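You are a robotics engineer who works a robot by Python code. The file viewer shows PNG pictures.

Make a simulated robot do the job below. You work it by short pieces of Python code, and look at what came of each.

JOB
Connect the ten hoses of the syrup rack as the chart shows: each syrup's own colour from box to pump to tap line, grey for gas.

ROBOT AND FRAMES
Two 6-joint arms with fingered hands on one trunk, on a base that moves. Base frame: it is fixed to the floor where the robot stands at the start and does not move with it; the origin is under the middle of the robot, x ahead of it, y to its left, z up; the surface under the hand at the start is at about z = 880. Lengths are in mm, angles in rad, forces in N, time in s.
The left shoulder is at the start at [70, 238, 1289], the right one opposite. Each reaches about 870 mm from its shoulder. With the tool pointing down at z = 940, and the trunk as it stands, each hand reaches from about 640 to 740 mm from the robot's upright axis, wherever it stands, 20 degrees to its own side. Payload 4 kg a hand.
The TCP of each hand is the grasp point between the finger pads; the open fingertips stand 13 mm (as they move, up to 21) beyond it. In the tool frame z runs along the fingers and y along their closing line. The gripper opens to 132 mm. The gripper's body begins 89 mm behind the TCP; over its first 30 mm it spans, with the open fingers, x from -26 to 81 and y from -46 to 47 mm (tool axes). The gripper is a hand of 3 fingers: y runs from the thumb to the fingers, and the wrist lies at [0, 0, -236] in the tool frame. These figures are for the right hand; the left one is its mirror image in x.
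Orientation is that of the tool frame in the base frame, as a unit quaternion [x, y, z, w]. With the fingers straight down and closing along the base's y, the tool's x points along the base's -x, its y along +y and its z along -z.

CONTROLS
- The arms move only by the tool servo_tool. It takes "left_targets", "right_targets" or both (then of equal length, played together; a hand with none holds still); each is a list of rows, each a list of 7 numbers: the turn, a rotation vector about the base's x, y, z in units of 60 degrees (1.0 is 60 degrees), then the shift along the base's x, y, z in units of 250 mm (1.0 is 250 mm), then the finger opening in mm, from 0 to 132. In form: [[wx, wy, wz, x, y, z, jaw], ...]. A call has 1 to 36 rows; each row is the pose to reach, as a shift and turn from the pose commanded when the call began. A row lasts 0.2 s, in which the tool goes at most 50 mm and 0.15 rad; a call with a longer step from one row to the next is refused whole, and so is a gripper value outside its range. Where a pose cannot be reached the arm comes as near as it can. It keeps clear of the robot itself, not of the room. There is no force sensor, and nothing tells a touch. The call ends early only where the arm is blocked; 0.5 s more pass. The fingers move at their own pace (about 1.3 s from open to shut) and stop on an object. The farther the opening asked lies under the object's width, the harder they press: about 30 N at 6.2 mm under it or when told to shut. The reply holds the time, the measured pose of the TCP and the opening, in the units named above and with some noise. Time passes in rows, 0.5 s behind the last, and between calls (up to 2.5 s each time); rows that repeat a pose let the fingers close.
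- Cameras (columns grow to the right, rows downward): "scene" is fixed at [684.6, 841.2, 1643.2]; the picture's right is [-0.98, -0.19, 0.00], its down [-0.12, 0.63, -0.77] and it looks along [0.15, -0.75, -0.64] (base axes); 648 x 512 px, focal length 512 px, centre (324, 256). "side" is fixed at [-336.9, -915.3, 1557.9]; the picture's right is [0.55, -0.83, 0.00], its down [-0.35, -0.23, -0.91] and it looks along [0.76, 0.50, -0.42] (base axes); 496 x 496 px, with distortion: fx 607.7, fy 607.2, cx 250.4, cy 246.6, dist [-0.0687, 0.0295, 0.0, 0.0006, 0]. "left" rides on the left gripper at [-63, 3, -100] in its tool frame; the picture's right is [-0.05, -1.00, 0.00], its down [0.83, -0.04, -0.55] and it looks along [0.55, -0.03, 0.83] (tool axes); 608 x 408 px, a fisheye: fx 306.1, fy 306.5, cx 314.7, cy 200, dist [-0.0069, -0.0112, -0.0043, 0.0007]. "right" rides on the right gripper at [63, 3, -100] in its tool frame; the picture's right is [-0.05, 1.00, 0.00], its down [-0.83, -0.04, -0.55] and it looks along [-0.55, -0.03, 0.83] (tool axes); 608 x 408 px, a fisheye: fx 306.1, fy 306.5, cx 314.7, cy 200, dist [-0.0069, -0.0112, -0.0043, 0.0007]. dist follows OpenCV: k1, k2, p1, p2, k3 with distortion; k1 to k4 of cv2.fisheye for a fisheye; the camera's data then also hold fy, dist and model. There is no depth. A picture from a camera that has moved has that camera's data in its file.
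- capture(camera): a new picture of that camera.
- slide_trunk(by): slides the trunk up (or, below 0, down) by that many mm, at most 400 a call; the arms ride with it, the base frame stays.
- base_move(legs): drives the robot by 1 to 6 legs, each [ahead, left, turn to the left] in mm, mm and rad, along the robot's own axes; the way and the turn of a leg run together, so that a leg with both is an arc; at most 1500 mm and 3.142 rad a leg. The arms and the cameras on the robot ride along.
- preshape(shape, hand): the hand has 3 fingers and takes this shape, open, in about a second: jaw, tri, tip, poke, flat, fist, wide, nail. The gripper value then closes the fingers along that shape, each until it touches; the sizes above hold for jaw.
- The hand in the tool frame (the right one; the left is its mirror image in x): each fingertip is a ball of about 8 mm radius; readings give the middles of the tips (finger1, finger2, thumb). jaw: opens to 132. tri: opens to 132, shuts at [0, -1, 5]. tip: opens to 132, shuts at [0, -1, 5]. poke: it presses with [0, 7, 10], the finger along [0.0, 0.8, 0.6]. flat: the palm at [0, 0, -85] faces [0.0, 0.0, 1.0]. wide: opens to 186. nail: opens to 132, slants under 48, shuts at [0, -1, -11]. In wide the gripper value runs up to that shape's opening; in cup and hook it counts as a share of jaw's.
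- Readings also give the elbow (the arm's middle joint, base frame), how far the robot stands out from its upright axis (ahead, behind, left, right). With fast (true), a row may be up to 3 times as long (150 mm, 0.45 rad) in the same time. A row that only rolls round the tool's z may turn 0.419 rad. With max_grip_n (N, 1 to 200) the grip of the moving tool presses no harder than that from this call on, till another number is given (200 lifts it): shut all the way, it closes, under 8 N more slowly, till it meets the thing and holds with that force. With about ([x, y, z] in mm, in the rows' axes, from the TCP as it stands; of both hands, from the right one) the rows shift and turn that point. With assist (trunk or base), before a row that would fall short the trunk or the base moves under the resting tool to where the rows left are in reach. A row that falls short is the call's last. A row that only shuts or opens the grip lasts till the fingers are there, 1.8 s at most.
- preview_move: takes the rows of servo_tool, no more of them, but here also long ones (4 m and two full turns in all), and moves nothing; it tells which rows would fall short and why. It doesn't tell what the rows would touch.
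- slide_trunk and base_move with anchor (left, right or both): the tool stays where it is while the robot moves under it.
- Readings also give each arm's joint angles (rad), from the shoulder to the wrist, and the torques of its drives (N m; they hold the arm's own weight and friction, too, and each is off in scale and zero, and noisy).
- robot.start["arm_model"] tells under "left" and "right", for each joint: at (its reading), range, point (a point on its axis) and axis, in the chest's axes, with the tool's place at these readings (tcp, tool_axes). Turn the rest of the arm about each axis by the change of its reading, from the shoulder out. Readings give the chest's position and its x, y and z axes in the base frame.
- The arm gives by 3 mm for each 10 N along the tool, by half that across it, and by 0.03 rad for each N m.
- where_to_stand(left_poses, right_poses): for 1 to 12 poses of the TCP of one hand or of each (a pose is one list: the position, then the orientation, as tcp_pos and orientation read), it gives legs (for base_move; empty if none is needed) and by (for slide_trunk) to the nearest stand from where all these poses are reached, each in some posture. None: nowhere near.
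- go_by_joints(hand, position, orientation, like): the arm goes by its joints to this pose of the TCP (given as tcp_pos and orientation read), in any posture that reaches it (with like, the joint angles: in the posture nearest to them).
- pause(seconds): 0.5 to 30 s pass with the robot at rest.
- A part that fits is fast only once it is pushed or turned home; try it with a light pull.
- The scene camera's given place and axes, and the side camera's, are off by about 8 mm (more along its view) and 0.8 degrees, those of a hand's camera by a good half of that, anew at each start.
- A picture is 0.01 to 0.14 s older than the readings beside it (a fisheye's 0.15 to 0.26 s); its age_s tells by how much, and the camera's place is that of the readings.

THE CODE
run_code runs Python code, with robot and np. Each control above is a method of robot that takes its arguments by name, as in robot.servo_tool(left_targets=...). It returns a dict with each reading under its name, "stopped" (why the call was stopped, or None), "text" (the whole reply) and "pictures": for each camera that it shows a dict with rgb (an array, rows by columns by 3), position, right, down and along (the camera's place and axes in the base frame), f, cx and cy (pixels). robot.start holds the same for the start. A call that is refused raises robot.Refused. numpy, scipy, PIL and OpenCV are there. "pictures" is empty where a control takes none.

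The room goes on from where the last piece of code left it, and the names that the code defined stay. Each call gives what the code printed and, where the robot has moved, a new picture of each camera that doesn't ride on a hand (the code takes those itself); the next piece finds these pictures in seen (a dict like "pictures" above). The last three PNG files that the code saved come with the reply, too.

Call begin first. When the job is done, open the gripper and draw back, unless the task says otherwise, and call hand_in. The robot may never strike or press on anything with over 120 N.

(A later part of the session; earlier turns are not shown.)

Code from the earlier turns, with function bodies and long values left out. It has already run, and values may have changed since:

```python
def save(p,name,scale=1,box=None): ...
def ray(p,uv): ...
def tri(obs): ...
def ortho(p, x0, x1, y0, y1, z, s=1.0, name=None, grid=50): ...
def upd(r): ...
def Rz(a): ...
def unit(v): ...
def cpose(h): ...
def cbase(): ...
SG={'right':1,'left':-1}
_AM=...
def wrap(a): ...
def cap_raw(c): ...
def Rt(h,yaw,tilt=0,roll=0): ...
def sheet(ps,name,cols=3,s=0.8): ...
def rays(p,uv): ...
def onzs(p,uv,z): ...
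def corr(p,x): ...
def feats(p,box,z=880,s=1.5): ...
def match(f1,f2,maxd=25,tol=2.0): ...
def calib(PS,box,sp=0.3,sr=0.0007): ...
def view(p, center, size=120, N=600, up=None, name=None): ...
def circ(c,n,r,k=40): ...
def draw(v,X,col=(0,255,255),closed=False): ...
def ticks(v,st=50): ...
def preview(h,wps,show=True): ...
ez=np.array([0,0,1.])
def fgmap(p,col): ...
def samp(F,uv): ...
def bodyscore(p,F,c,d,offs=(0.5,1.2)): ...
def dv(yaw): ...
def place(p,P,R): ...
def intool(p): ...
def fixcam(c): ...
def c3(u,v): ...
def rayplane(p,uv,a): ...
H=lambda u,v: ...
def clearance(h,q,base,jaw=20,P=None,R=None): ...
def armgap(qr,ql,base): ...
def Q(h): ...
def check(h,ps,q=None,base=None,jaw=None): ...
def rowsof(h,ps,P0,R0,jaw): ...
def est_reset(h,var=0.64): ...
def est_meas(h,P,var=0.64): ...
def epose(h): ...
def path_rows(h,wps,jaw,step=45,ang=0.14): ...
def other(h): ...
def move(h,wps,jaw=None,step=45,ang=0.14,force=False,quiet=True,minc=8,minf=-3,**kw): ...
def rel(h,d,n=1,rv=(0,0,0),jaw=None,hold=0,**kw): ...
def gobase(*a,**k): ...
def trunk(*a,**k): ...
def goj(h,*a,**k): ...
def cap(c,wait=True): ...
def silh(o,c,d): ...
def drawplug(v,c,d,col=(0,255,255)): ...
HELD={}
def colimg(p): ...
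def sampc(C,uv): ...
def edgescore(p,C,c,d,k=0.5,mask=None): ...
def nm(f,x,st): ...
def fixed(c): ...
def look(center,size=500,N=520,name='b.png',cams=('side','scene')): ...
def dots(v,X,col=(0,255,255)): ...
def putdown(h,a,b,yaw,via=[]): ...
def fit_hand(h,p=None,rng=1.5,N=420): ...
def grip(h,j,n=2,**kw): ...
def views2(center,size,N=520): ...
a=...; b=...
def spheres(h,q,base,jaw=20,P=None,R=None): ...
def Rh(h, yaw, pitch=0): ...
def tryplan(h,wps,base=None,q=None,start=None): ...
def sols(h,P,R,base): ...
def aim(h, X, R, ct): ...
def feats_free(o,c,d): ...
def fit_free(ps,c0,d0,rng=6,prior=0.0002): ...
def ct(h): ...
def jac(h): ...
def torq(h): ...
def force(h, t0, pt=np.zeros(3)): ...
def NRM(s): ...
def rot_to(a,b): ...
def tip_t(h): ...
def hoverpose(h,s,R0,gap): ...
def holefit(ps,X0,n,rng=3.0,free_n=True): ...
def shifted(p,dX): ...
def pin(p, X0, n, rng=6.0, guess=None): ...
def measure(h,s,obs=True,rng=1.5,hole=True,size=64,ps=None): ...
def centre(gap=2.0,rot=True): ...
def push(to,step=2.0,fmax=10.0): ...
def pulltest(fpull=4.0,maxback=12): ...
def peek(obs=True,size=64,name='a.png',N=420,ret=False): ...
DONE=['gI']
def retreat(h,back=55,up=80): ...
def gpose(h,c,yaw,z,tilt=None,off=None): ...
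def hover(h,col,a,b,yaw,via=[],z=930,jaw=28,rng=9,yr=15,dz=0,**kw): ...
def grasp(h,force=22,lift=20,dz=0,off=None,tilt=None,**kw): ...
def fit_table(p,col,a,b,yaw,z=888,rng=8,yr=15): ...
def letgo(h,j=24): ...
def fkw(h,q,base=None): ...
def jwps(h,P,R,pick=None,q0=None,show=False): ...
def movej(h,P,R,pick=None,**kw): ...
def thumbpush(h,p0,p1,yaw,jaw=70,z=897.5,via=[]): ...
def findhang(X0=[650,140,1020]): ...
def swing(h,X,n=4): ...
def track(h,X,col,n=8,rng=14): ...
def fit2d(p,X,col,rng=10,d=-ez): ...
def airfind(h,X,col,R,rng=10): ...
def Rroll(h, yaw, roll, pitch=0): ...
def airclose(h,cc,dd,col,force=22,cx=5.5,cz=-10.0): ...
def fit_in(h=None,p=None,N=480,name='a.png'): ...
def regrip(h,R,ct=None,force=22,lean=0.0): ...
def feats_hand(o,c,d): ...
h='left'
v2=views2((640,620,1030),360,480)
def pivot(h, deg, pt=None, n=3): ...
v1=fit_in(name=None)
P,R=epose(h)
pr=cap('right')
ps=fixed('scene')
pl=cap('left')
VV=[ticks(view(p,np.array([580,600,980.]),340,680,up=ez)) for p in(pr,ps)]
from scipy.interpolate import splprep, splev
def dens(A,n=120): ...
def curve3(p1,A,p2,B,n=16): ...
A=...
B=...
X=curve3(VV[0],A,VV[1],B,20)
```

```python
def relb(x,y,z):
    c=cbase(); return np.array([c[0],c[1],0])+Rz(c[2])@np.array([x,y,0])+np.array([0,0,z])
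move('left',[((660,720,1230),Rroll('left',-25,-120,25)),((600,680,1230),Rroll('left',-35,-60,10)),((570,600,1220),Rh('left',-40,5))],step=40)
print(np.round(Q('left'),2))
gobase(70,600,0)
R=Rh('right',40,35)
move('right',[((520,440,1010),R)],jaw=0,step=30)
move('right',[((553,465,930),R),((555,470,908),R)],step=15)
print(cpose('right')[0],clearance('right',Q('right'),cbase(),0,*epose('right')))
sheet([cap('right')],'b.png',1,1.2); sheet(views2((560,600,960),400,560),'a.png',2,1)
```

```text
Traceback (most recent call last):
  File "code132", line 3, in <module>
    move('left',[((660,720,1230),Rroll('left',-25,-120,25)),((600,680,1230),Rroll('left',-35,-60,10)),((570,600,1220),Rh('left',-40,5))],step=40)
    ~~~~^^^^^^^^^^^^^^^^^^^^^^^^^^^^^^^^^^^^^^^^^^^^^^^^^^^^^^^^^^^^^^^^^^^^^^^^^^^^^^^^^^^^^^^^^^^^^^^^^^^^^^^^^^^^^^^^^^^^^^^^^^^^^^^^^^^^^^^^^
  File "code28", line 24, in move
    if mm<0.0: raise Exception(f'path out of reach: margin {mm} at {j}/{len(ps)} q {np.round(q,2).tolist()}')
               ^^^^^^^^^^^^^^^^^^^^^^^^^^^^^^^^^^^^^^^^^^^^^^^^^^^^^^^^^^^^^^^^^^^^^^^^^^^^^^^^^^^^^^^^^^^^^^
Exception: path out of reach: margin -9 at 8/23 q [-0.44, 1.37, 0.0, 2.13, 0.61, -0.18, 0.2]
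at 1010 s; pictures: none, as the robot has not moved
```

```python
gobase(100,470,0,anchor='left')
W,q1=jwps('left',np.array([560,600,1220.]),Rh('left',-40,5),pick=lambda q:q[5]<0,show=True)
movej('left',np.array([560,600,1220.]),Rh('left',-40,5),pick=lambda q:q[5]<0)
gobase(70,600,0)
R=Rh('right',40,35)
move('right',[((520,440,1010),R)],jaw=0,step=30)
move('right',[((553,465,930),R),((555,470,908),R)],step=15)
print(cpose('right')[0],clearance('right',Q('right'),cbase(),0,*epose('right')))
sheet([cap('right')],'b.png',1,1.2); sheet(views2((560,600,960),400,560),'a.png',2,1)
```

```text
base [ 99.4 470.8] 0.001 1491
[-0.43, 0.29, 0.0, 2.24, 1.33, -0.6, 0.55] [[ 720.   677.1 1192.1]
 [ 711.1  658.2 1173.6]
 [ 693.7  638.2 1164.9]
 [ 669.2  619.8 1165.7]
 [ 640.1  605.4 1174.6]
 [ 609.   597.1 1189.7]
 [ 578.7  596.3 1207.9]]
base [ 68.2 599.9] 0.007 1490
Traceback (most recent call last):
  File "code133", line 7, in <module>
    move('right',[((553,465,930),R),((555,470,908),R)],step=15)
    ~~~~^^^^^^^^^^^^^^^^^^^^^^^^^^^^^^^^^^^^^^^^^^^^^^^^^^^^^^^
  File "code28", line 25, in move
    if cl[0][0]<minc or cl[1][0]<minf: raise Exception(f'clearance {cl}')
                                       ^^^^^^^^^^^^^^^^^^^^^^^^^^^^^^^^^^
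Exception: clearance [(68.5, 'counter', 'hand'), (-3.5, 'pumps', 'finger')]
at 1024 s; pictures: scene, side
```

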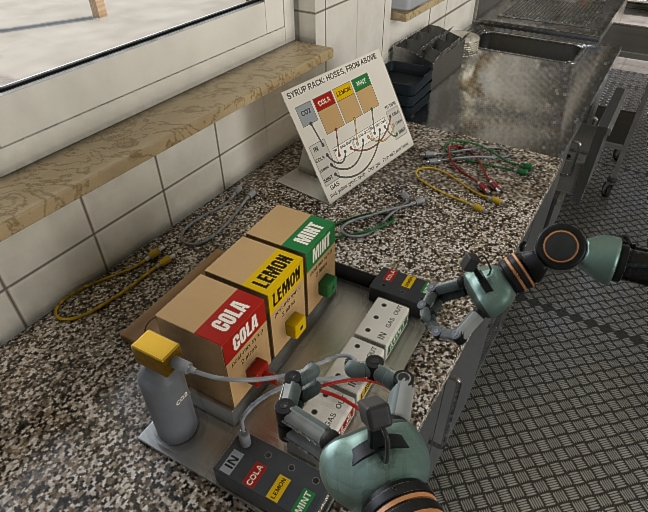

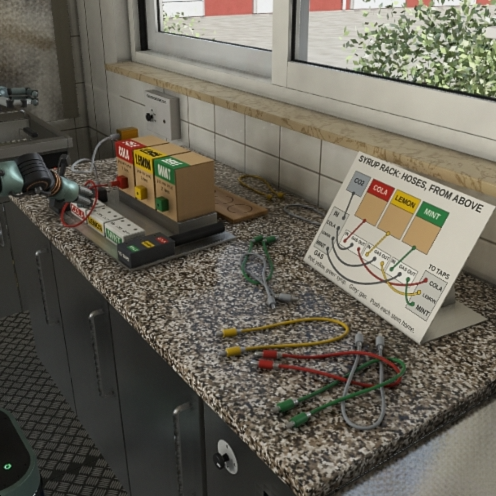

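```python
move('left',[((500,900,1230),Rh('left',-15,5))])
move('right',[((538,462,935),R),((540,465,908),R)],step=15)
print(cpose('right')[0],clearance('right',Q('right'),cbase(),0,*epose('right')))
sheet([cap('right')],'b.png',1,1.2); sheet(views2((560,600,960),400,560),'a.png',2,1)
```

```text
Traceback (most recent call last):
  File "code134", line 1, in <module>
    move('left',[((500,900,1230),Rh('left',-15,5))])
    ~~~~^^^^^^^^^^^^^^^^^^^^^^^^^^^^^^^^^^^^^^^^^^^^
  File "code28", line 34, in move
    if 'every row is in reach' not in r: raise Exception(r['text'][:420])
                                         ^^^^^^^^^^^^^^^^^^^^^^^^^^^^^^^^
Exception: left hand would fall short: row 2, 3, 4 (row 2: the arm can't take that pose from this posture; short by 4.0 mm and 0.017 rad; the last pose is in reach with the trunk moved by -500.0 mm; with assist the robot looks for a place from which the rows are in reach)
left fingertips at the last pose, as now bent (base frame): [[782.0, 696.0, 1243.0], [779.0, 698.0, 1219.0], [755.0, 663.0, 1231.0]]
at 1024 s; pictures: scene, side
```

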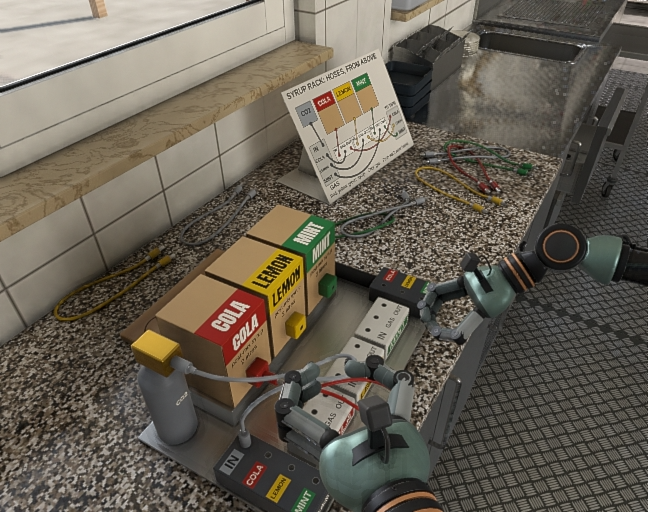

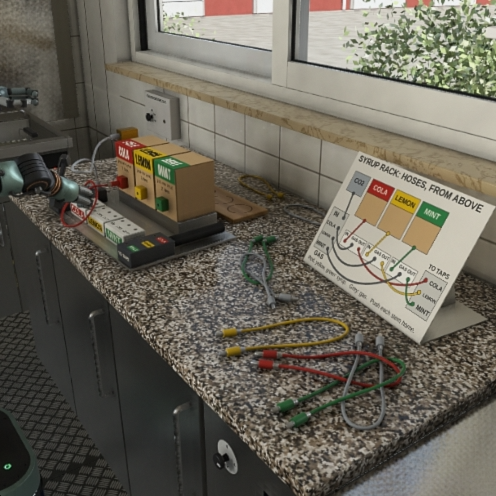

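```python
move('left',[((560,900,1170),Rh('left',-25,5))])
move('right',[((538,462,935),R),((540,465,908),R)],step=15)
print(cpose('right')[0],clearance('right',Q('right'),cbase(),0,*epose('right')))
sheet([cap('right')],'b.png',1,1.2); sheet(views2((560,600,960),400,560),'a.png',2,1)
```

```text
Traceback (most recent call last):
  File "code135", line 1, in <module>
    move('left',[((560,900,1170),Rh('left',-25,5))])
    ~~~~^^^^^^^^^^^^^^^^^^^^^^^^^^^^^^^^^^^^^^^^^^^^
  File "code28", line 24, in move
    if mm<0.0: raise Exception(f'path out of reach: margin {mm} at {j}/{len(ps)} q {np.round(q,2).tolist()}')
               ^^^^^^^^^^^^^^^^^^^^^^^^^^^^^^^^^^^^^^^^^^^^^^^^^^^^^^^^^^^^^^^^^^^^^^^^^^^^^^^^^^^^^^^^^^^^^^
Exception: path out of reach: margin -0.08755250543637016 at 0.48958287719453875/5 q [-0.52, 0.79, 0.0, 1.97, 2.95, -0.2, -0.72]
at 1024 s; pictures: none, as the robot has not moved
```

```python
tryplan('left',[((560,880,1170),Rh('left',-50,25))])
move('left',[((560,880,1170),Rh('left',-50,25))])
move('right',[((538,462,935),R),((540,465,908),R)],step=15)
print(cpose('right')[0],clearance('right',Q('right'),cbase(),0,*epose('right')))
sheet([cap('right'),cap('left')],'b.png',2,1); sheet(views2((560,600,960),400,560),'a.png',2,1)
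```

```text
left margin 0.33 jump 0.24 [-0.29, 0.99, 0.0, 1.91, 1.9, -0.67, 0.45] [(129.4, 'oven', 'fore'), (220.0, 'co2', 'finger')]
[539.6 465.5 908. ] [(72.2, 'counter', 'hand'), (11.7, 'pumps', 'finger')]
at 1029 s; pictures: scene, side, b.png, a.png
```

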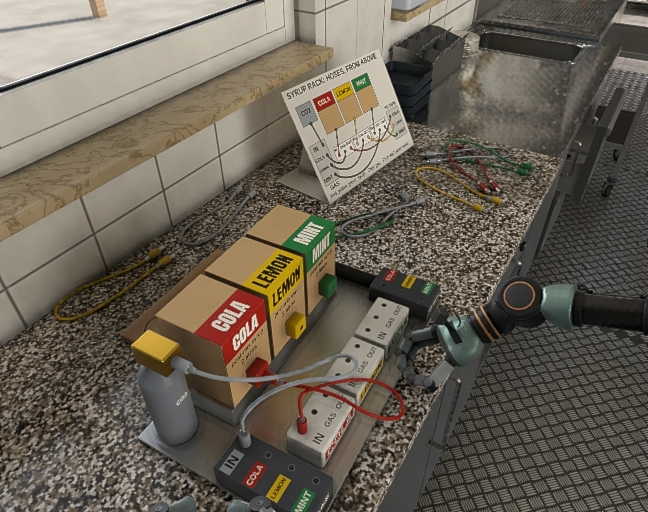

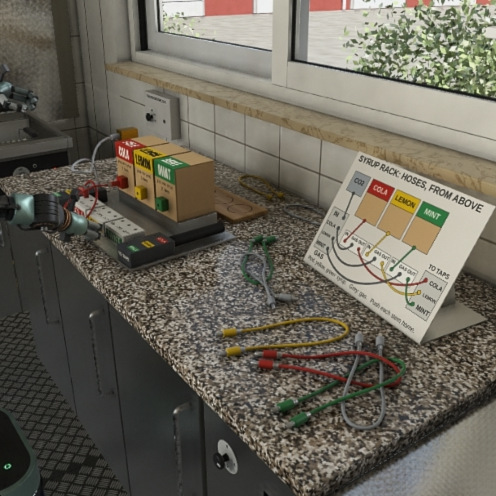

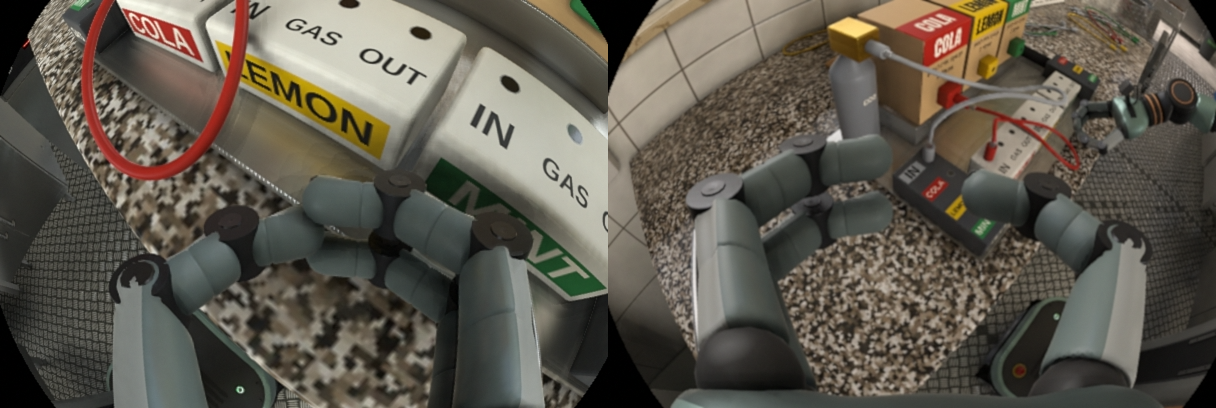

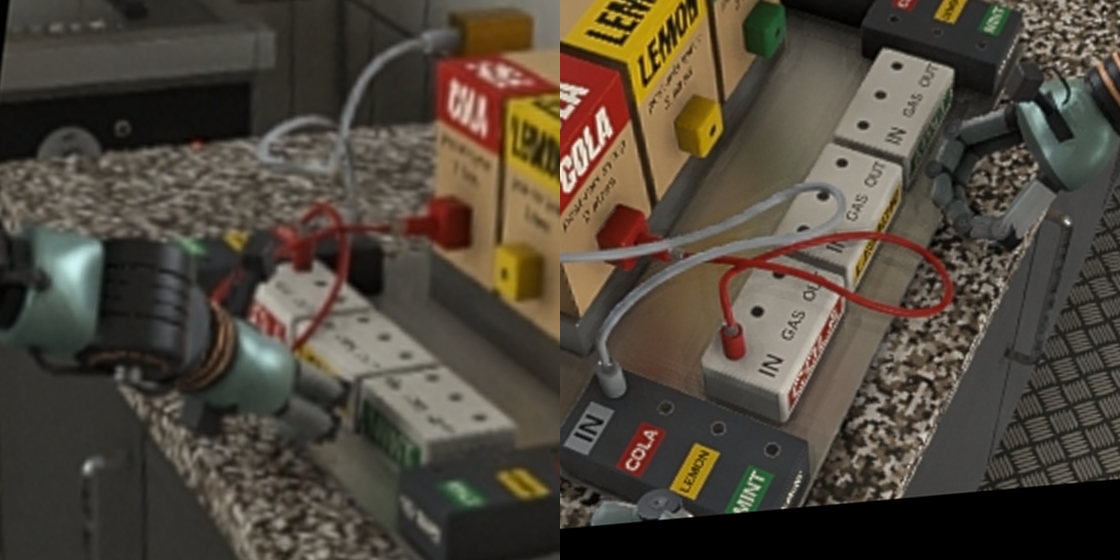

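```python
move('right',[((540,560,908),R)],step=10); v1=views2((560,640,980),400,420)
gobase(70,740,0,anchor='right')
move('right',[((540,600,935),Rh('right',40,28)),((545,670,985),Rh('right',40,20))],step=12); v2=views2((560,640,980),400,420)
sheet(v1+v2,'a.png',2,1); sheet([cap('right'),cap('left')],'b.png',2,1)
```

```text
Traceback (most recent call last):
  File "code137", line 1, in <module>
    move('right',[((540,560,908),R)],step=10); v1=views2((560,640,980),400,420)
    ~~~~^^^^^^^^^^^^^^^^^^^^^^^^^^^^^^^^^^^^^
  File "code28", line 34, in move
    if 'every row is in reach' not in r: raise Exception(r['text'][:420])
                                         ^^^^^^^^^^^^^^^^^^^^^^^^^^^^^^^^
Exception: right hand would fall short: row 10 (row 10: the arm would meet the robot's body; short by 6.0 mm and 0.0 rad; no clear posture reaches the last pose from here; it does with the base 71.0 mm ahead and 71.0 to the left; it does with the tool turned by [0.14, 0.052, 0.209] rad about the base axes; with assist the robot looks for a place from which the rows are in reach)
right fingertips at the last pose, as now bent (b
at 1029 s; pictures: scene, side
```

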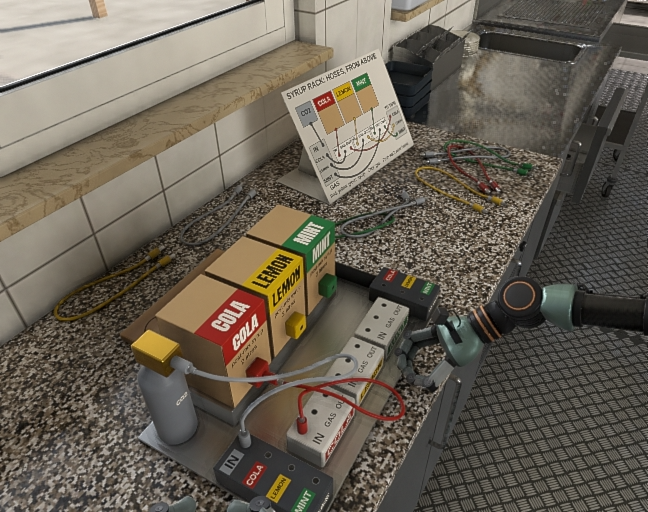

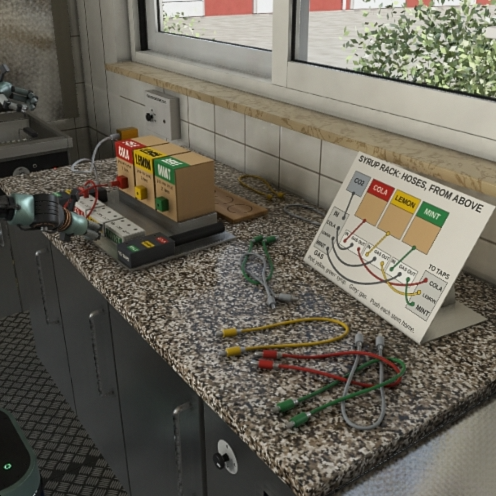

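```python
gobase(70,830,0,anchor='both')
move('right',[((540,560,908),R)],step=10); v1=views2((560,640,980),400,420)
move('right',[((540,600,935),Rh('right',40,28)),((545,670,985),Rh('right',40,20))],step=12); v2=views2((560,640,980),400,420)
sheet(v1+v2,'a.png',2,1); sheet([cap('right'),cap('left')],'b.png',2,1)
```

```text
base [ 74.7 825.9] -0.003 1491
right at [538.6 563.6 910.4] err [-1.4  3.6  2.4] 0.005 gap 0.0 q [-0.2, 0.36, 0.0, 1.37, 1.45, -0.72, 0.11] [(70.0, 'counter', 'hand'), (10.1, 'pumps', 'finger')]
at 1042 s; pictures: scene, side, a.png, b.png
```

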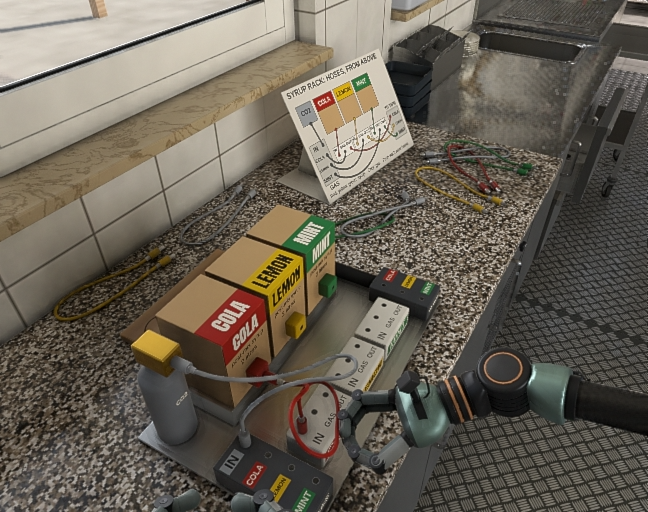

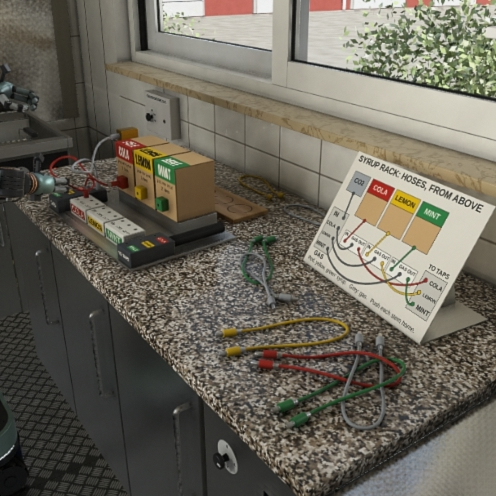

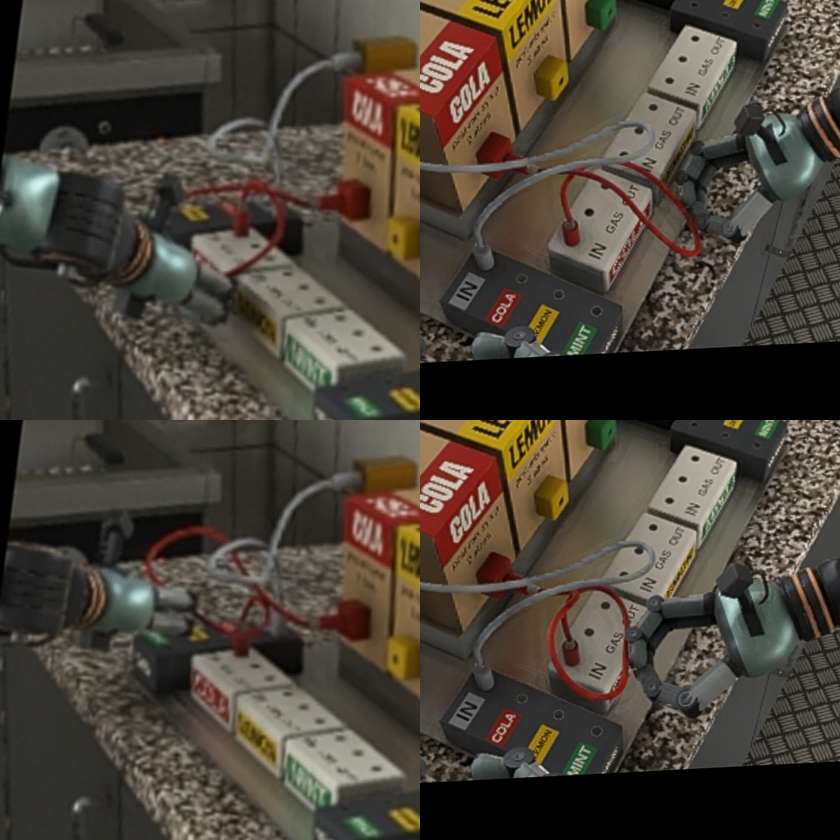

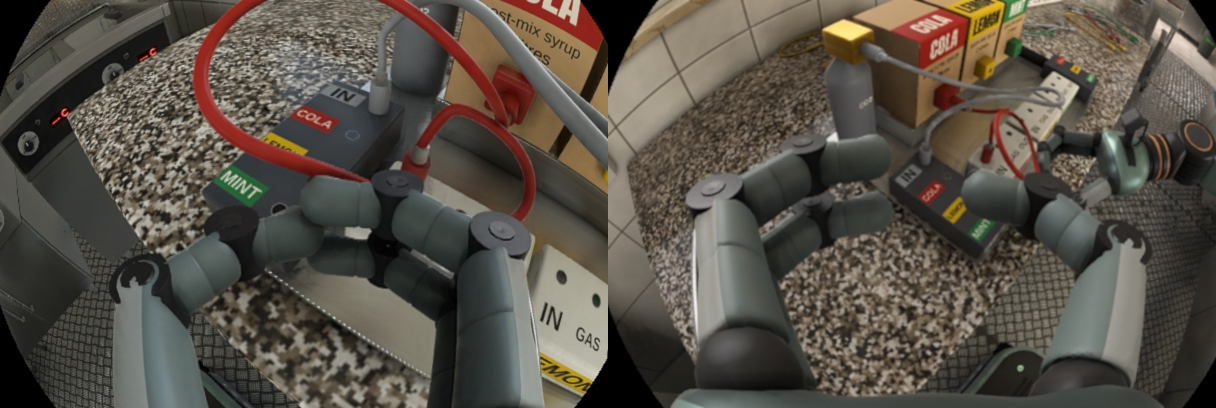

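```python
move('left',[((520,980,1170),Rh('left',-50,25))])
move('right',[((570,720,1000),Rh('right',45,15)),((590,760,1010),Rh('right',50,12))],step=12); v1=views2((580,680,1000),400,420); p1=cap('right')
upd(robot.pause(seconds=2))
move('right',[((520,700,1000),Rh('right',45,15)),((450,620,990),Rh('right',40,15))],step=12); upd(robot.pause(seconds=2)); v2=views2((580,680,1000),400,420)
sheet(v1+v2,'a.png',2,1); sheet([p1,cap('right')],'b.png',2,1)
```

```text
at 1056 s; pictures: scene, side, a.png, b.png
```

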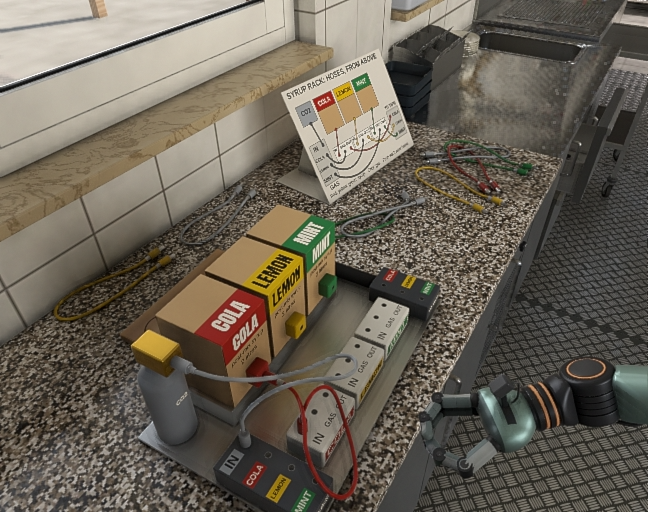

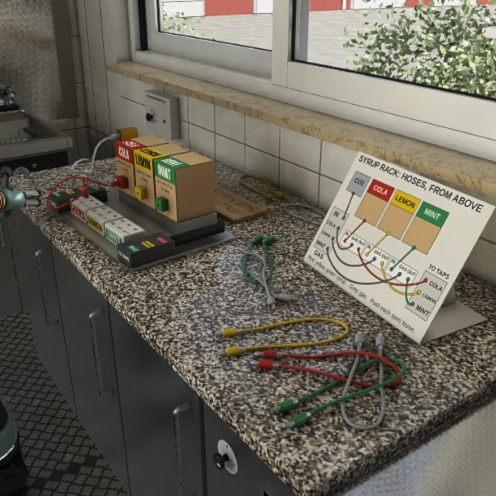

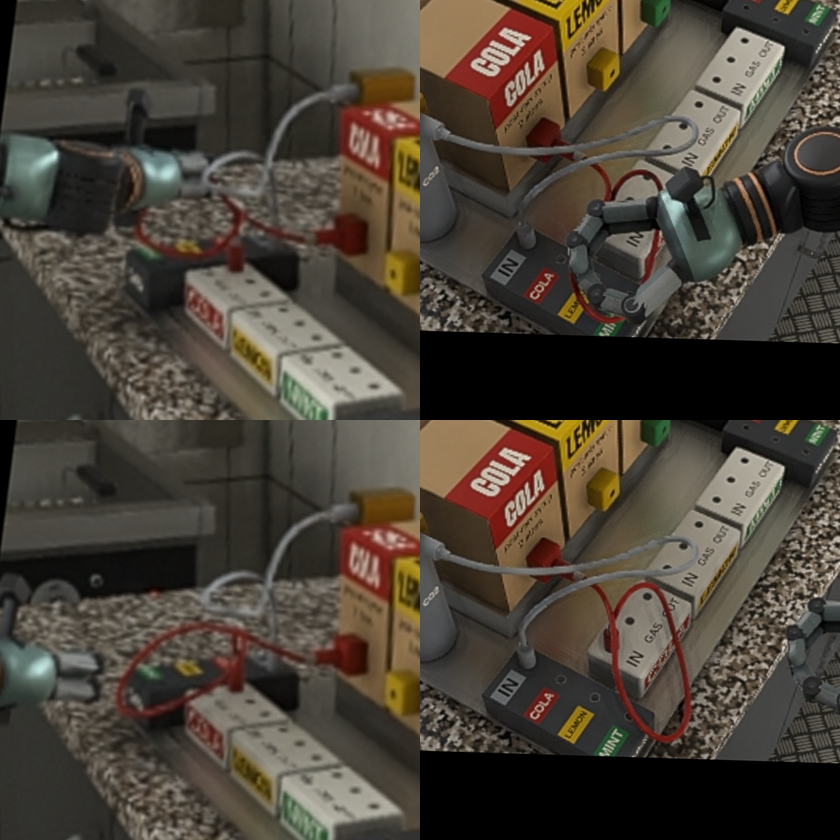

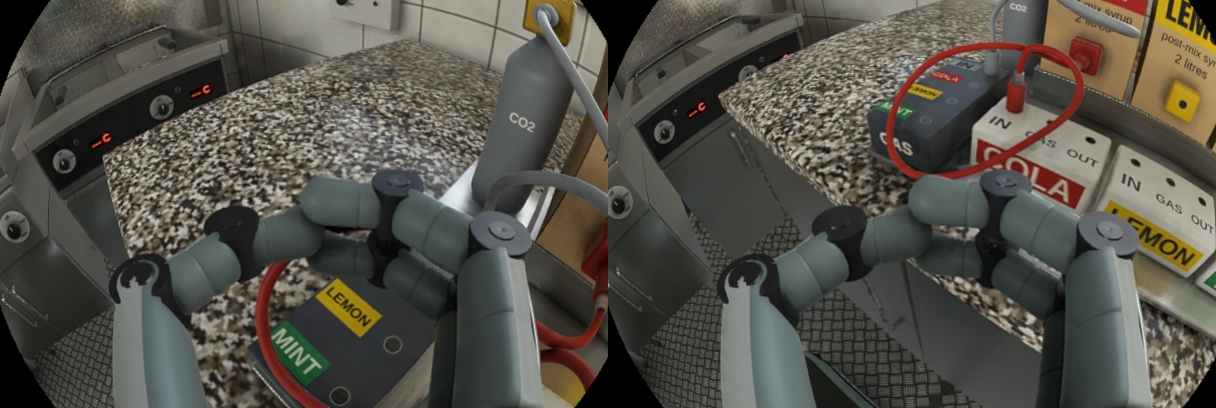

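```python
R=Rh('right',40,8)
move('right',[((470,480,1000),R),((600,500,985),R),((625,540,980),R)],step=25)
move('right',[((628,610,980),R),((628,650,993),R),((625,690,1005),R)],step=8); v1=views2((600,660,990),300,420); p1=cap('right')
upd(robot.pause(seconds=2))
move('right',[((620,600,990),R),((590,500,990),R),((540,480,1000),Rh('right',45,15))],step=15); upd(robot.pause(seconds=2)); v2=views2((600,660,990),300,420)
sheet(v1+v2,'a.png',2,1); sheet([p1,cap('right')],'b.png',2,1)
```

```text
right at [ 623.8  685.  1003.9] err [-1.2 -5.  -1.1] 0.003 gap 0.0 q [-0.05, 0.11, 0.0, 1.28, 1.85, -0.74, -0.35] [(53.5, 'pumps', 'hand'), (26.9, 'pumps', 'finger')]
right at [ 540.7  484.5 1003.4] err [0.7 4.5 3.4] 0.008 gap 0.0 q [-0.19, 0.61, 0.0, 1.23, 2.26, -0.96, -0.39] [(65.8, 'pumps', 'hand'), (37.1, 'pumps', 'finger')]
at 1075 s; pictures: scene, side, a.png, b.png
```

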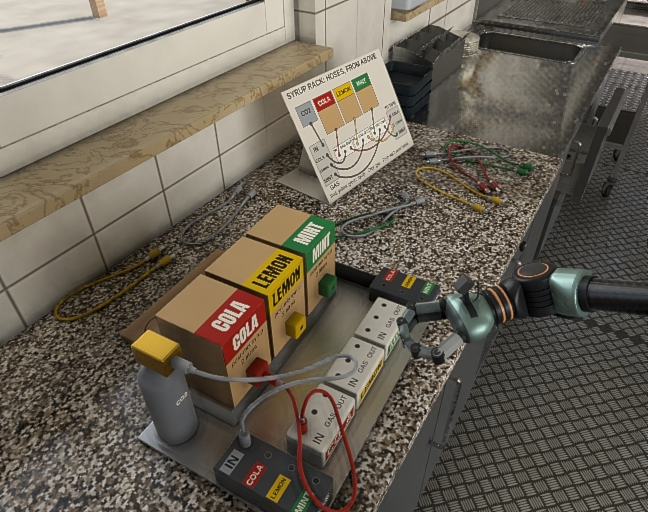

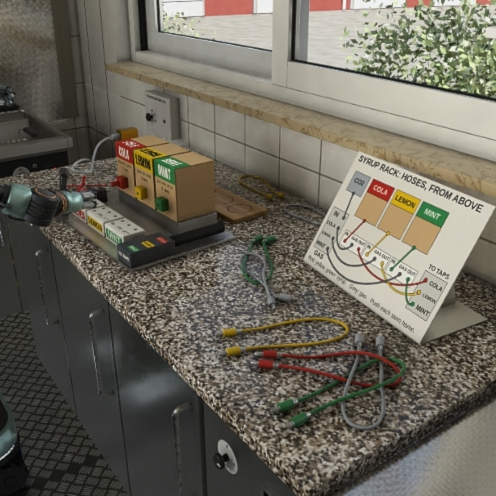

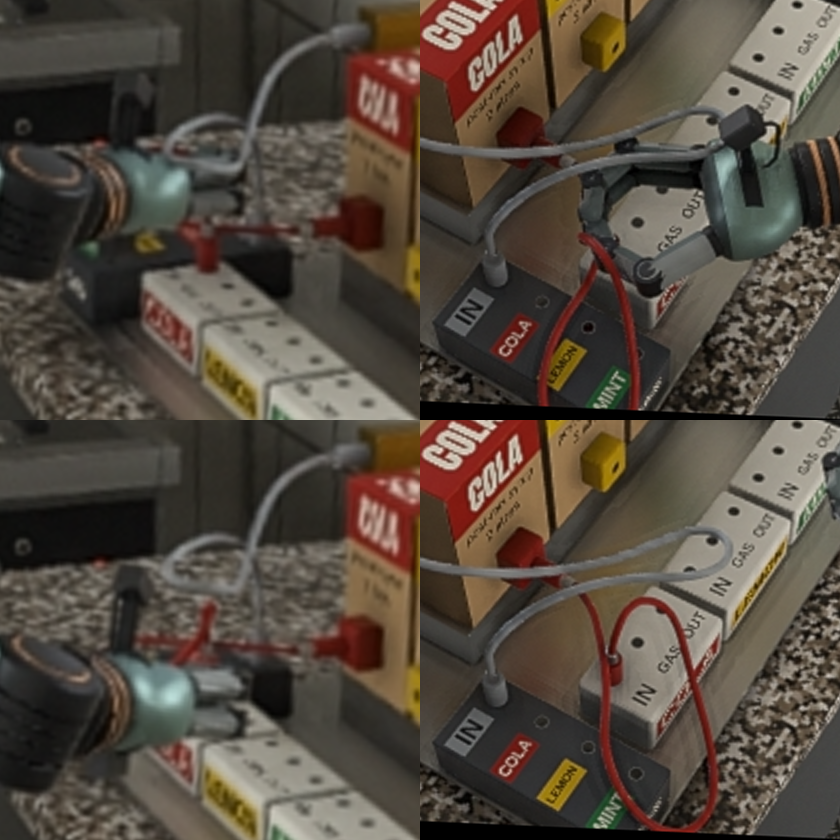

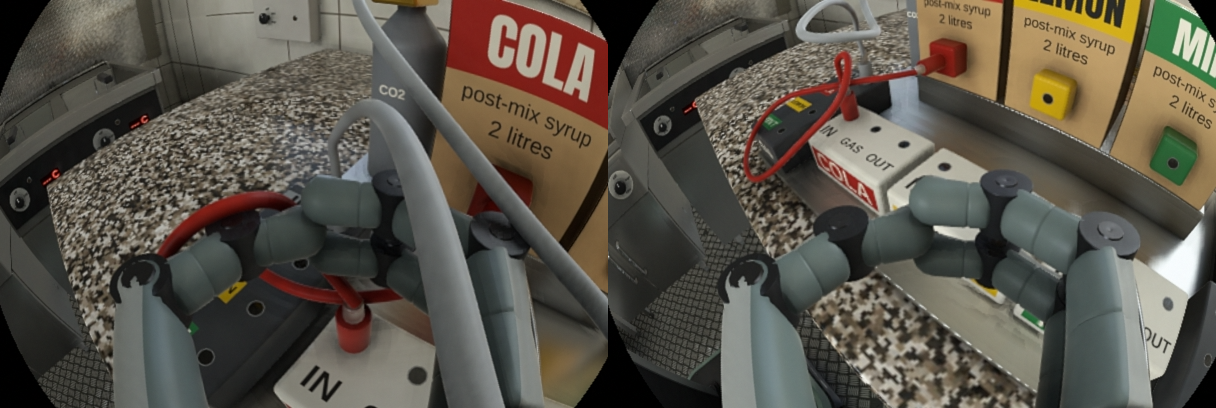

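```python
move('right',[((500,520,1120),Rh('right',35,15))])
move('left',[((540,940,1150),Rh('left',-50,15))])
gobase(60,250,0)
print(cpose('right')[0],cpose('left')[0])
a=np.array(ortho(fixed('side'),480,1000,-450,300,888,1.2)); b=np.array(ortho(fixed('scene'),480,1000,-450,300,888,1.2))
sheet([a,b],'a.png',1,1)
```

```text
Traceback (most recent call last):
  File "code141", line 1, in <module>
    move('right',[((500,520,1120),Rh('right',35,15))])
    ~~~~^^^^^^^^^^^^^^^^^^^^^^^^^^^^^^^^^^^^^^^^^^^^^^
  File "code28", line 24, in move
    if mm<0.0: raise Exception(f'path out of reach: margin {mm} at {j}/{len(ps)} q {np.round(q,2).tolist()}')
               ^^^^^^^^^^^^^^^^^^^^^^^^^^^^^^^^^^^^^^^^^^^^^^^^^^^^^^^^^^^^^^^^^^^^^^^^^^^^^^^^^^^^^^^^^^^^^^
Exception: path out of reach: margin -0.32140247294389024 at 0.6026122088740071/3 q [-0.74, 1.04, 0.0, 1.95, 3.18, -0.33, -0.88]
at 1075 s; pictures: none, as the robot has not moved
```

```python
def park(h,z=1150,**kw):
    c=cbase(); s=SG[h]; movej(h,relb(470,-130*s,z),Rz(c[2])@Rh(h,45*s,15),pick=lambda q:q[5]<0,**kw)
print(SG)
move('right',[((520,560,1080),Rh('right',45,15))])
gobase(20,700,0,anchor='both')
park('right'); park('left')
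gobase(60,250,0)
print(cpose('right')[0],cpose('left')[0])
a=np.array(ortho(fixed('side'),480,1000,-450,300,888,1.2)); b=np.array(ortho(fixed('scene'),480,1000,-450,300,888,1.2))
sheet([a,b],'a.png',1,1)
```

```text
{'right': 1, 'left': -1}
base [ 17.5 695.8] -0.008 1492
base [ 62.6 253.7] 0.012 1491
[ 533.7  121.2 1149.8] [ 533.1  383.1 1148.9]
at 1087 s; pictures: scene, side, a.png
```

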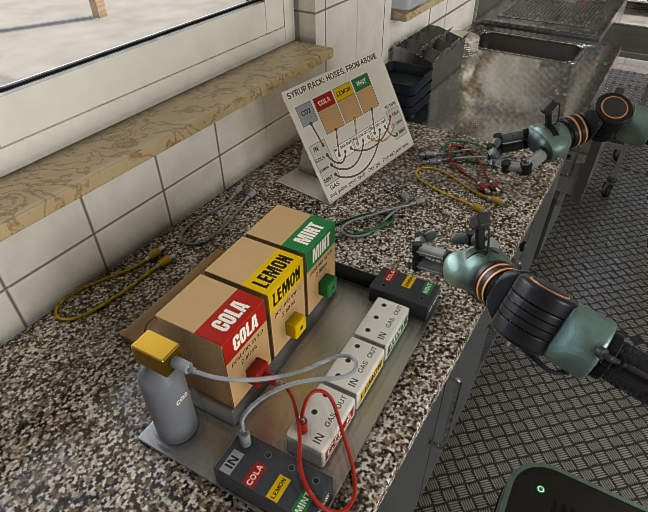

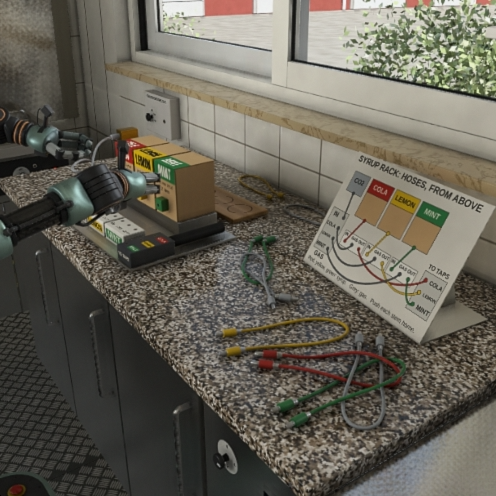

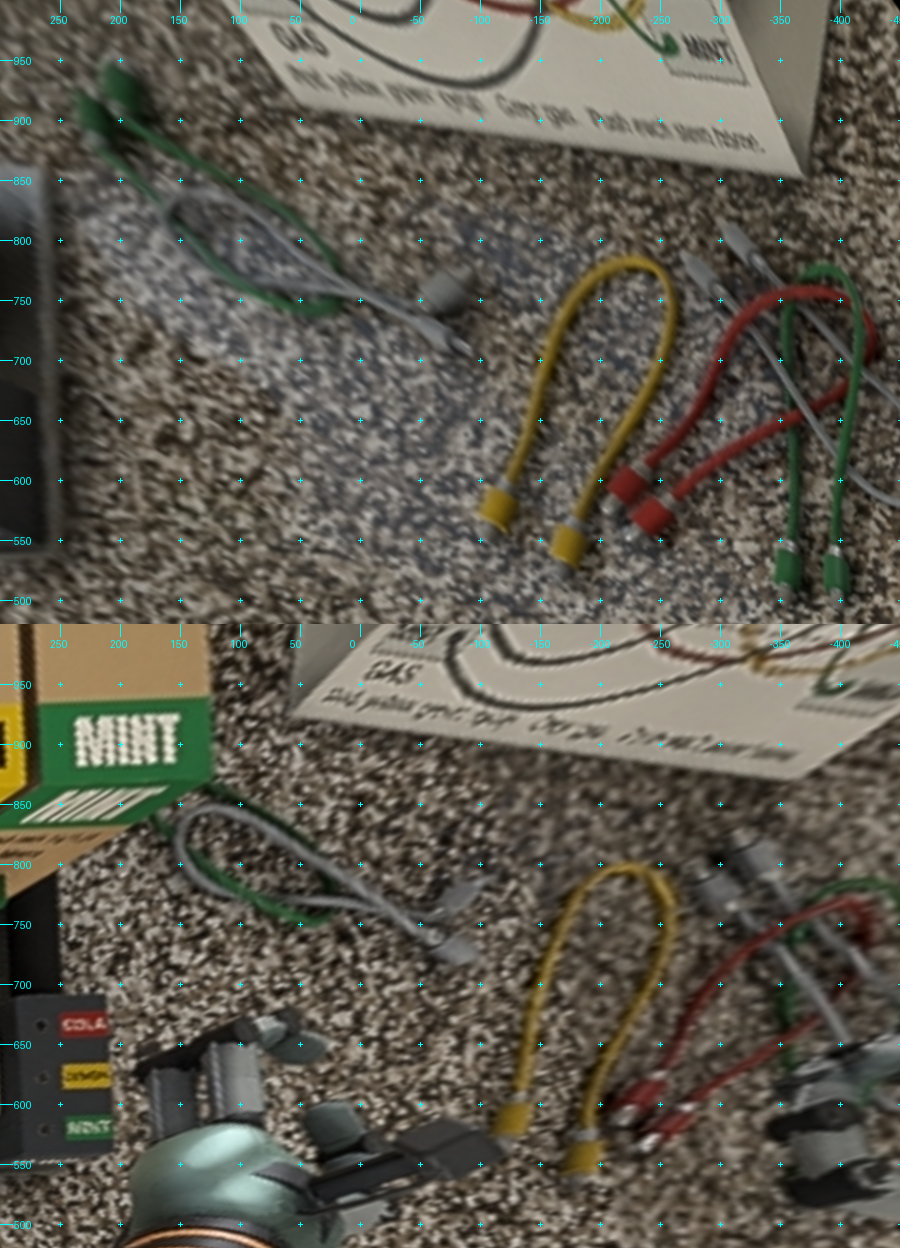

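```python
for yaw in(-125,-90,-50,0,30):
    print(yaw); sols('right',np.array([725,-70,1000.]),Rt('right',yaw,3),(170,190,0,1491))
print(np.round(Q('right'),2)); print(robot.start['arm_model']['right'] if 0 else '')
try: print(LIM)
except: pass
```

```text
-125
right [0.48, 0.03, 0.0, 1.23, -0.02, -1.74, 0.59] 0.27 [(196.4, 'counter', 'cam'), (122.2, 'counter', 'finger')]
-90
right [0.45, 0.02, 0.0, 1.27, -0.03, -1.72, -0.02] 0.28 [(196.4, 'counter', 'cam'), (122.2, 'counter', 'finger')]
-50
right [0.43, 0.03, 0.0, 1.31, -0.01, -1.7, -0.71] 0.3 [(196.4, 'counter', 'cam'), (122.2, 'counter', 'finger')]
0
right [0.41, 0.05, 0.0, 1.33, 0.05, -1.69, -1.58] 0.32 [(196.4, 'counter', 'cam'), (122.2, 'counter', 'finger')]
30
right [0.42, 0.07, 0.0, 1.32, 0.09, -1.7, -2.11] 0.31 [(196.4, 'counter', 'cam'), (122.2, 'counter', 'finger')]
[-0.3  0.3  0.   2.1  1.3 -0.7  0.5]

at 1087 s; pictures: none, as the robot has not moved
```

```python
print(np.round(_AM['right']['rg'],2).tolist())
gobase(170,190,0)
movej('right',np.array([720,-50,1030.]),Rt('right',-110,3),pick=lambda q:q[5]<0,jaw=28)
p=cap('right'); ortho(p,660,860,-160,80,888,3.5,'a.png',grid=20); save(p,'b.png',1.3)
```

```text
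[[-1.15, 2.97], [-0.4, 2.57], [0.0, 0.0], [0.03, 2.51], [-2.86, 2.86], [-2.01, 2.01], [-3.0, 3.0]]
base [171.  186.5] 0.006 1490
at 1093 s; pictures: scene, side, a.png, b.png
```

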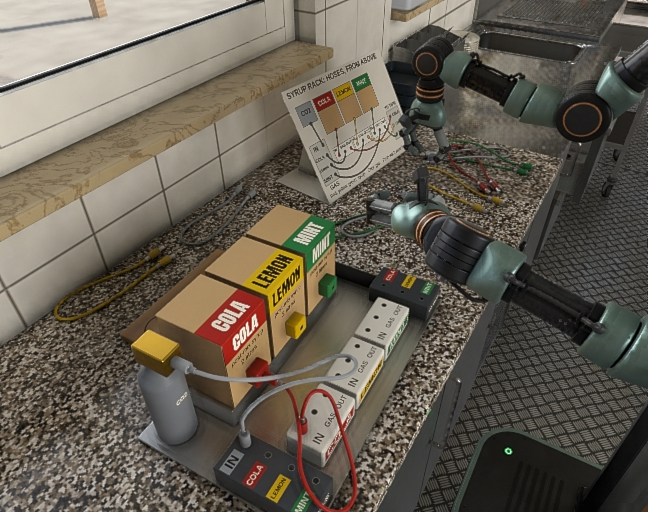

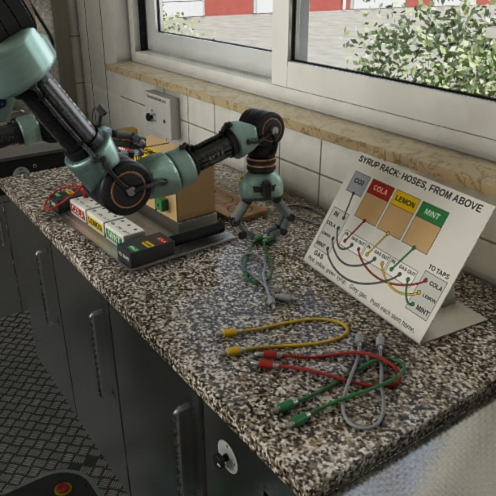

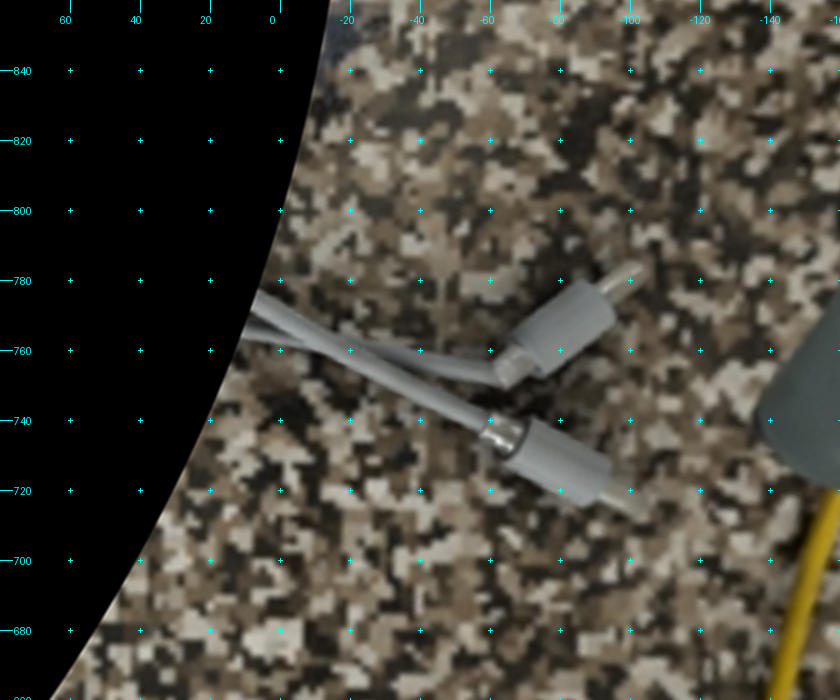

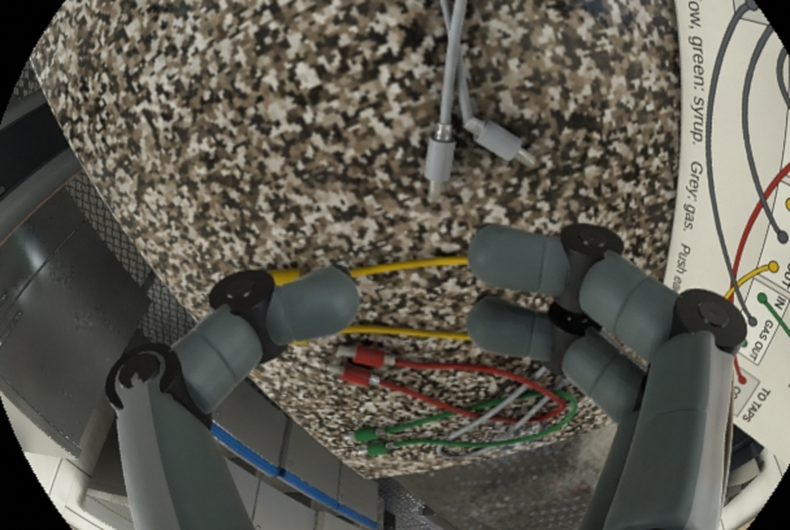

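```python
thumbpush('right',(749,-94.6),(790,-66),-55)
move('right',[((725,-60,1000),Rt('right',-115,3))],jaw=28)
p=cap('right'); ortho(p,660,860,-160,80,888,3.0,'a.png',grid=20)
```

```text
Traceback (most recent call last):
  File "code145", line 1, in <module>
    thumbpush('right',(749,-94.6),(790,-66),-55)
    ~~~~~~~~~^^^^^^^^^^^^^^^^^^^^^^^^^^^^^^^^^^^
  File "code85", line 5, in thumbpush
    move(h,[([A[0],A[1],z+12],R)],step=20); move(h,[([A[0],A[1],z],R)],step=6); F=force(h,t0); print('Fz',F,cpose(h)[0][2])
    ~~~~^^^^^^^^^^^^^^^^^^^^^^^^^^^^^^^^^^
  File "code28", line 24, in move
    if mm<0.0: raise Exception(f'path out of reach: margin {mm} at {j}/{len(ps)} q {np.round(q,2).tolist()}')
               ^^^^^^^^^^^^^^^^^^^^^^^^^^^^^^^^^^^^^^^^^^^^^^^^^^^^^^^^^^^^^^^^^^^^^^^^^^^^^^^^^^^^^^^^^^^^^^
Exception: path out of reach: margin -9 at 2/3 q [0.85, 0.04, 0.0, 0.34, 0.03, -1.19, -0.64]
at 1096 s; pictures: scene, side
```

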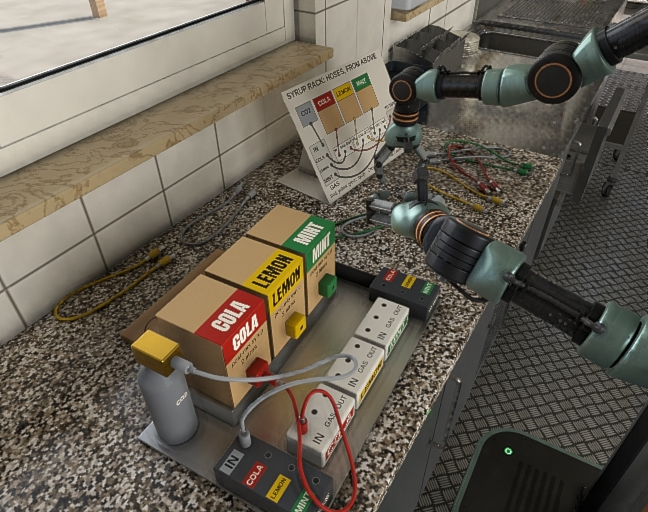

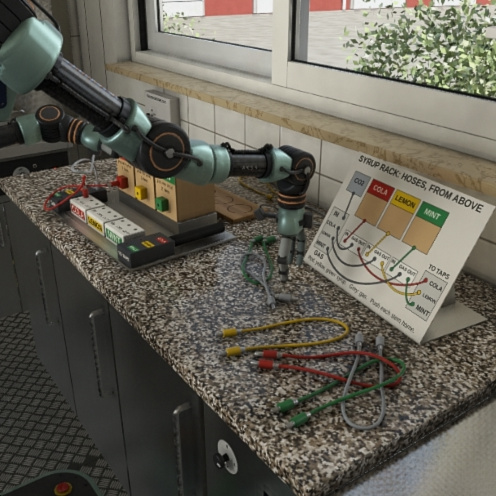

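```python
gobase(222,190,0,anchor='right')
trunk(1450,anchor='right')
print(cbase(),cpose('left')[0])
thumbpush('right',(749,-94.6),(790,-66),-55)
move('right',[((725,-60,990),Rt('right',-115,3))],jaw=28)
p=cap('right'); ortho(p,660,860,-160,80,888,3.0,'a.png',grid=20)
```

```text
base [220.3 195.8] -0.006 1491
trunk 1452
[ 220.2  195.8   -0.  1451.7] [ 692.9  313.9 1108.6]
Fz [-0.2  0.   0.3] 897.2999999999998
at 1110 s; pictures: scene, side, a.png
```

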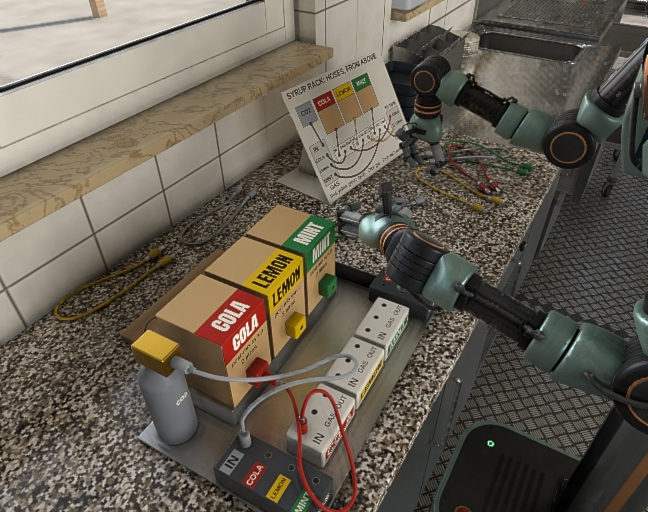

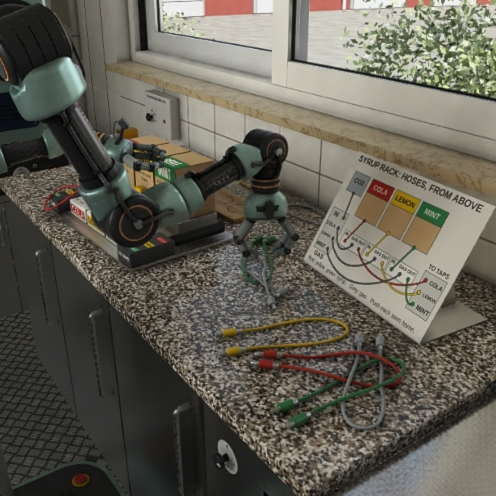

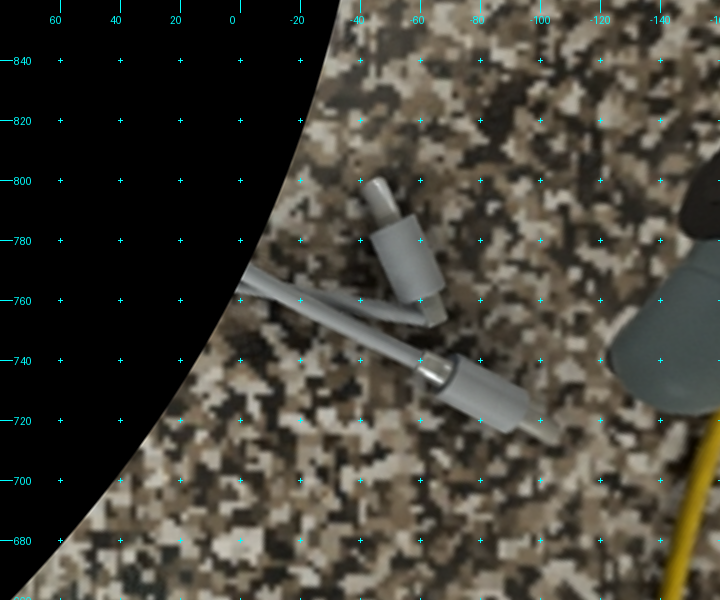

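```python
h='right'
v=hover(h,'e',728,-82,-118,rng=4,yr=8)
im=grasp(h); sheet([im],'a.png',1,1); sheet([v],'b.png',1,1)
```

```text
plug [730.6 -77.6 888. ] yaw -118.3 score 0.45
plug [730.5 -78.5 888. ] yaw -118.8 score 0.46
plug [728.6 -78.3 888. ] yaw -118.2 score 0.44
corr [-2.1  0.1 -0.2] c_t [-6.   0.1 -7.4]
right held c [-5.6 -1.3 -7.2] yaw -1.2 pitch 5.3 shift [-0.4 -1.2 -1.9 -2. ] score 0.31 y [10.9, 11.8, -14.0]
at 1118 s; pictures: scene, side, a.png, b.png
```

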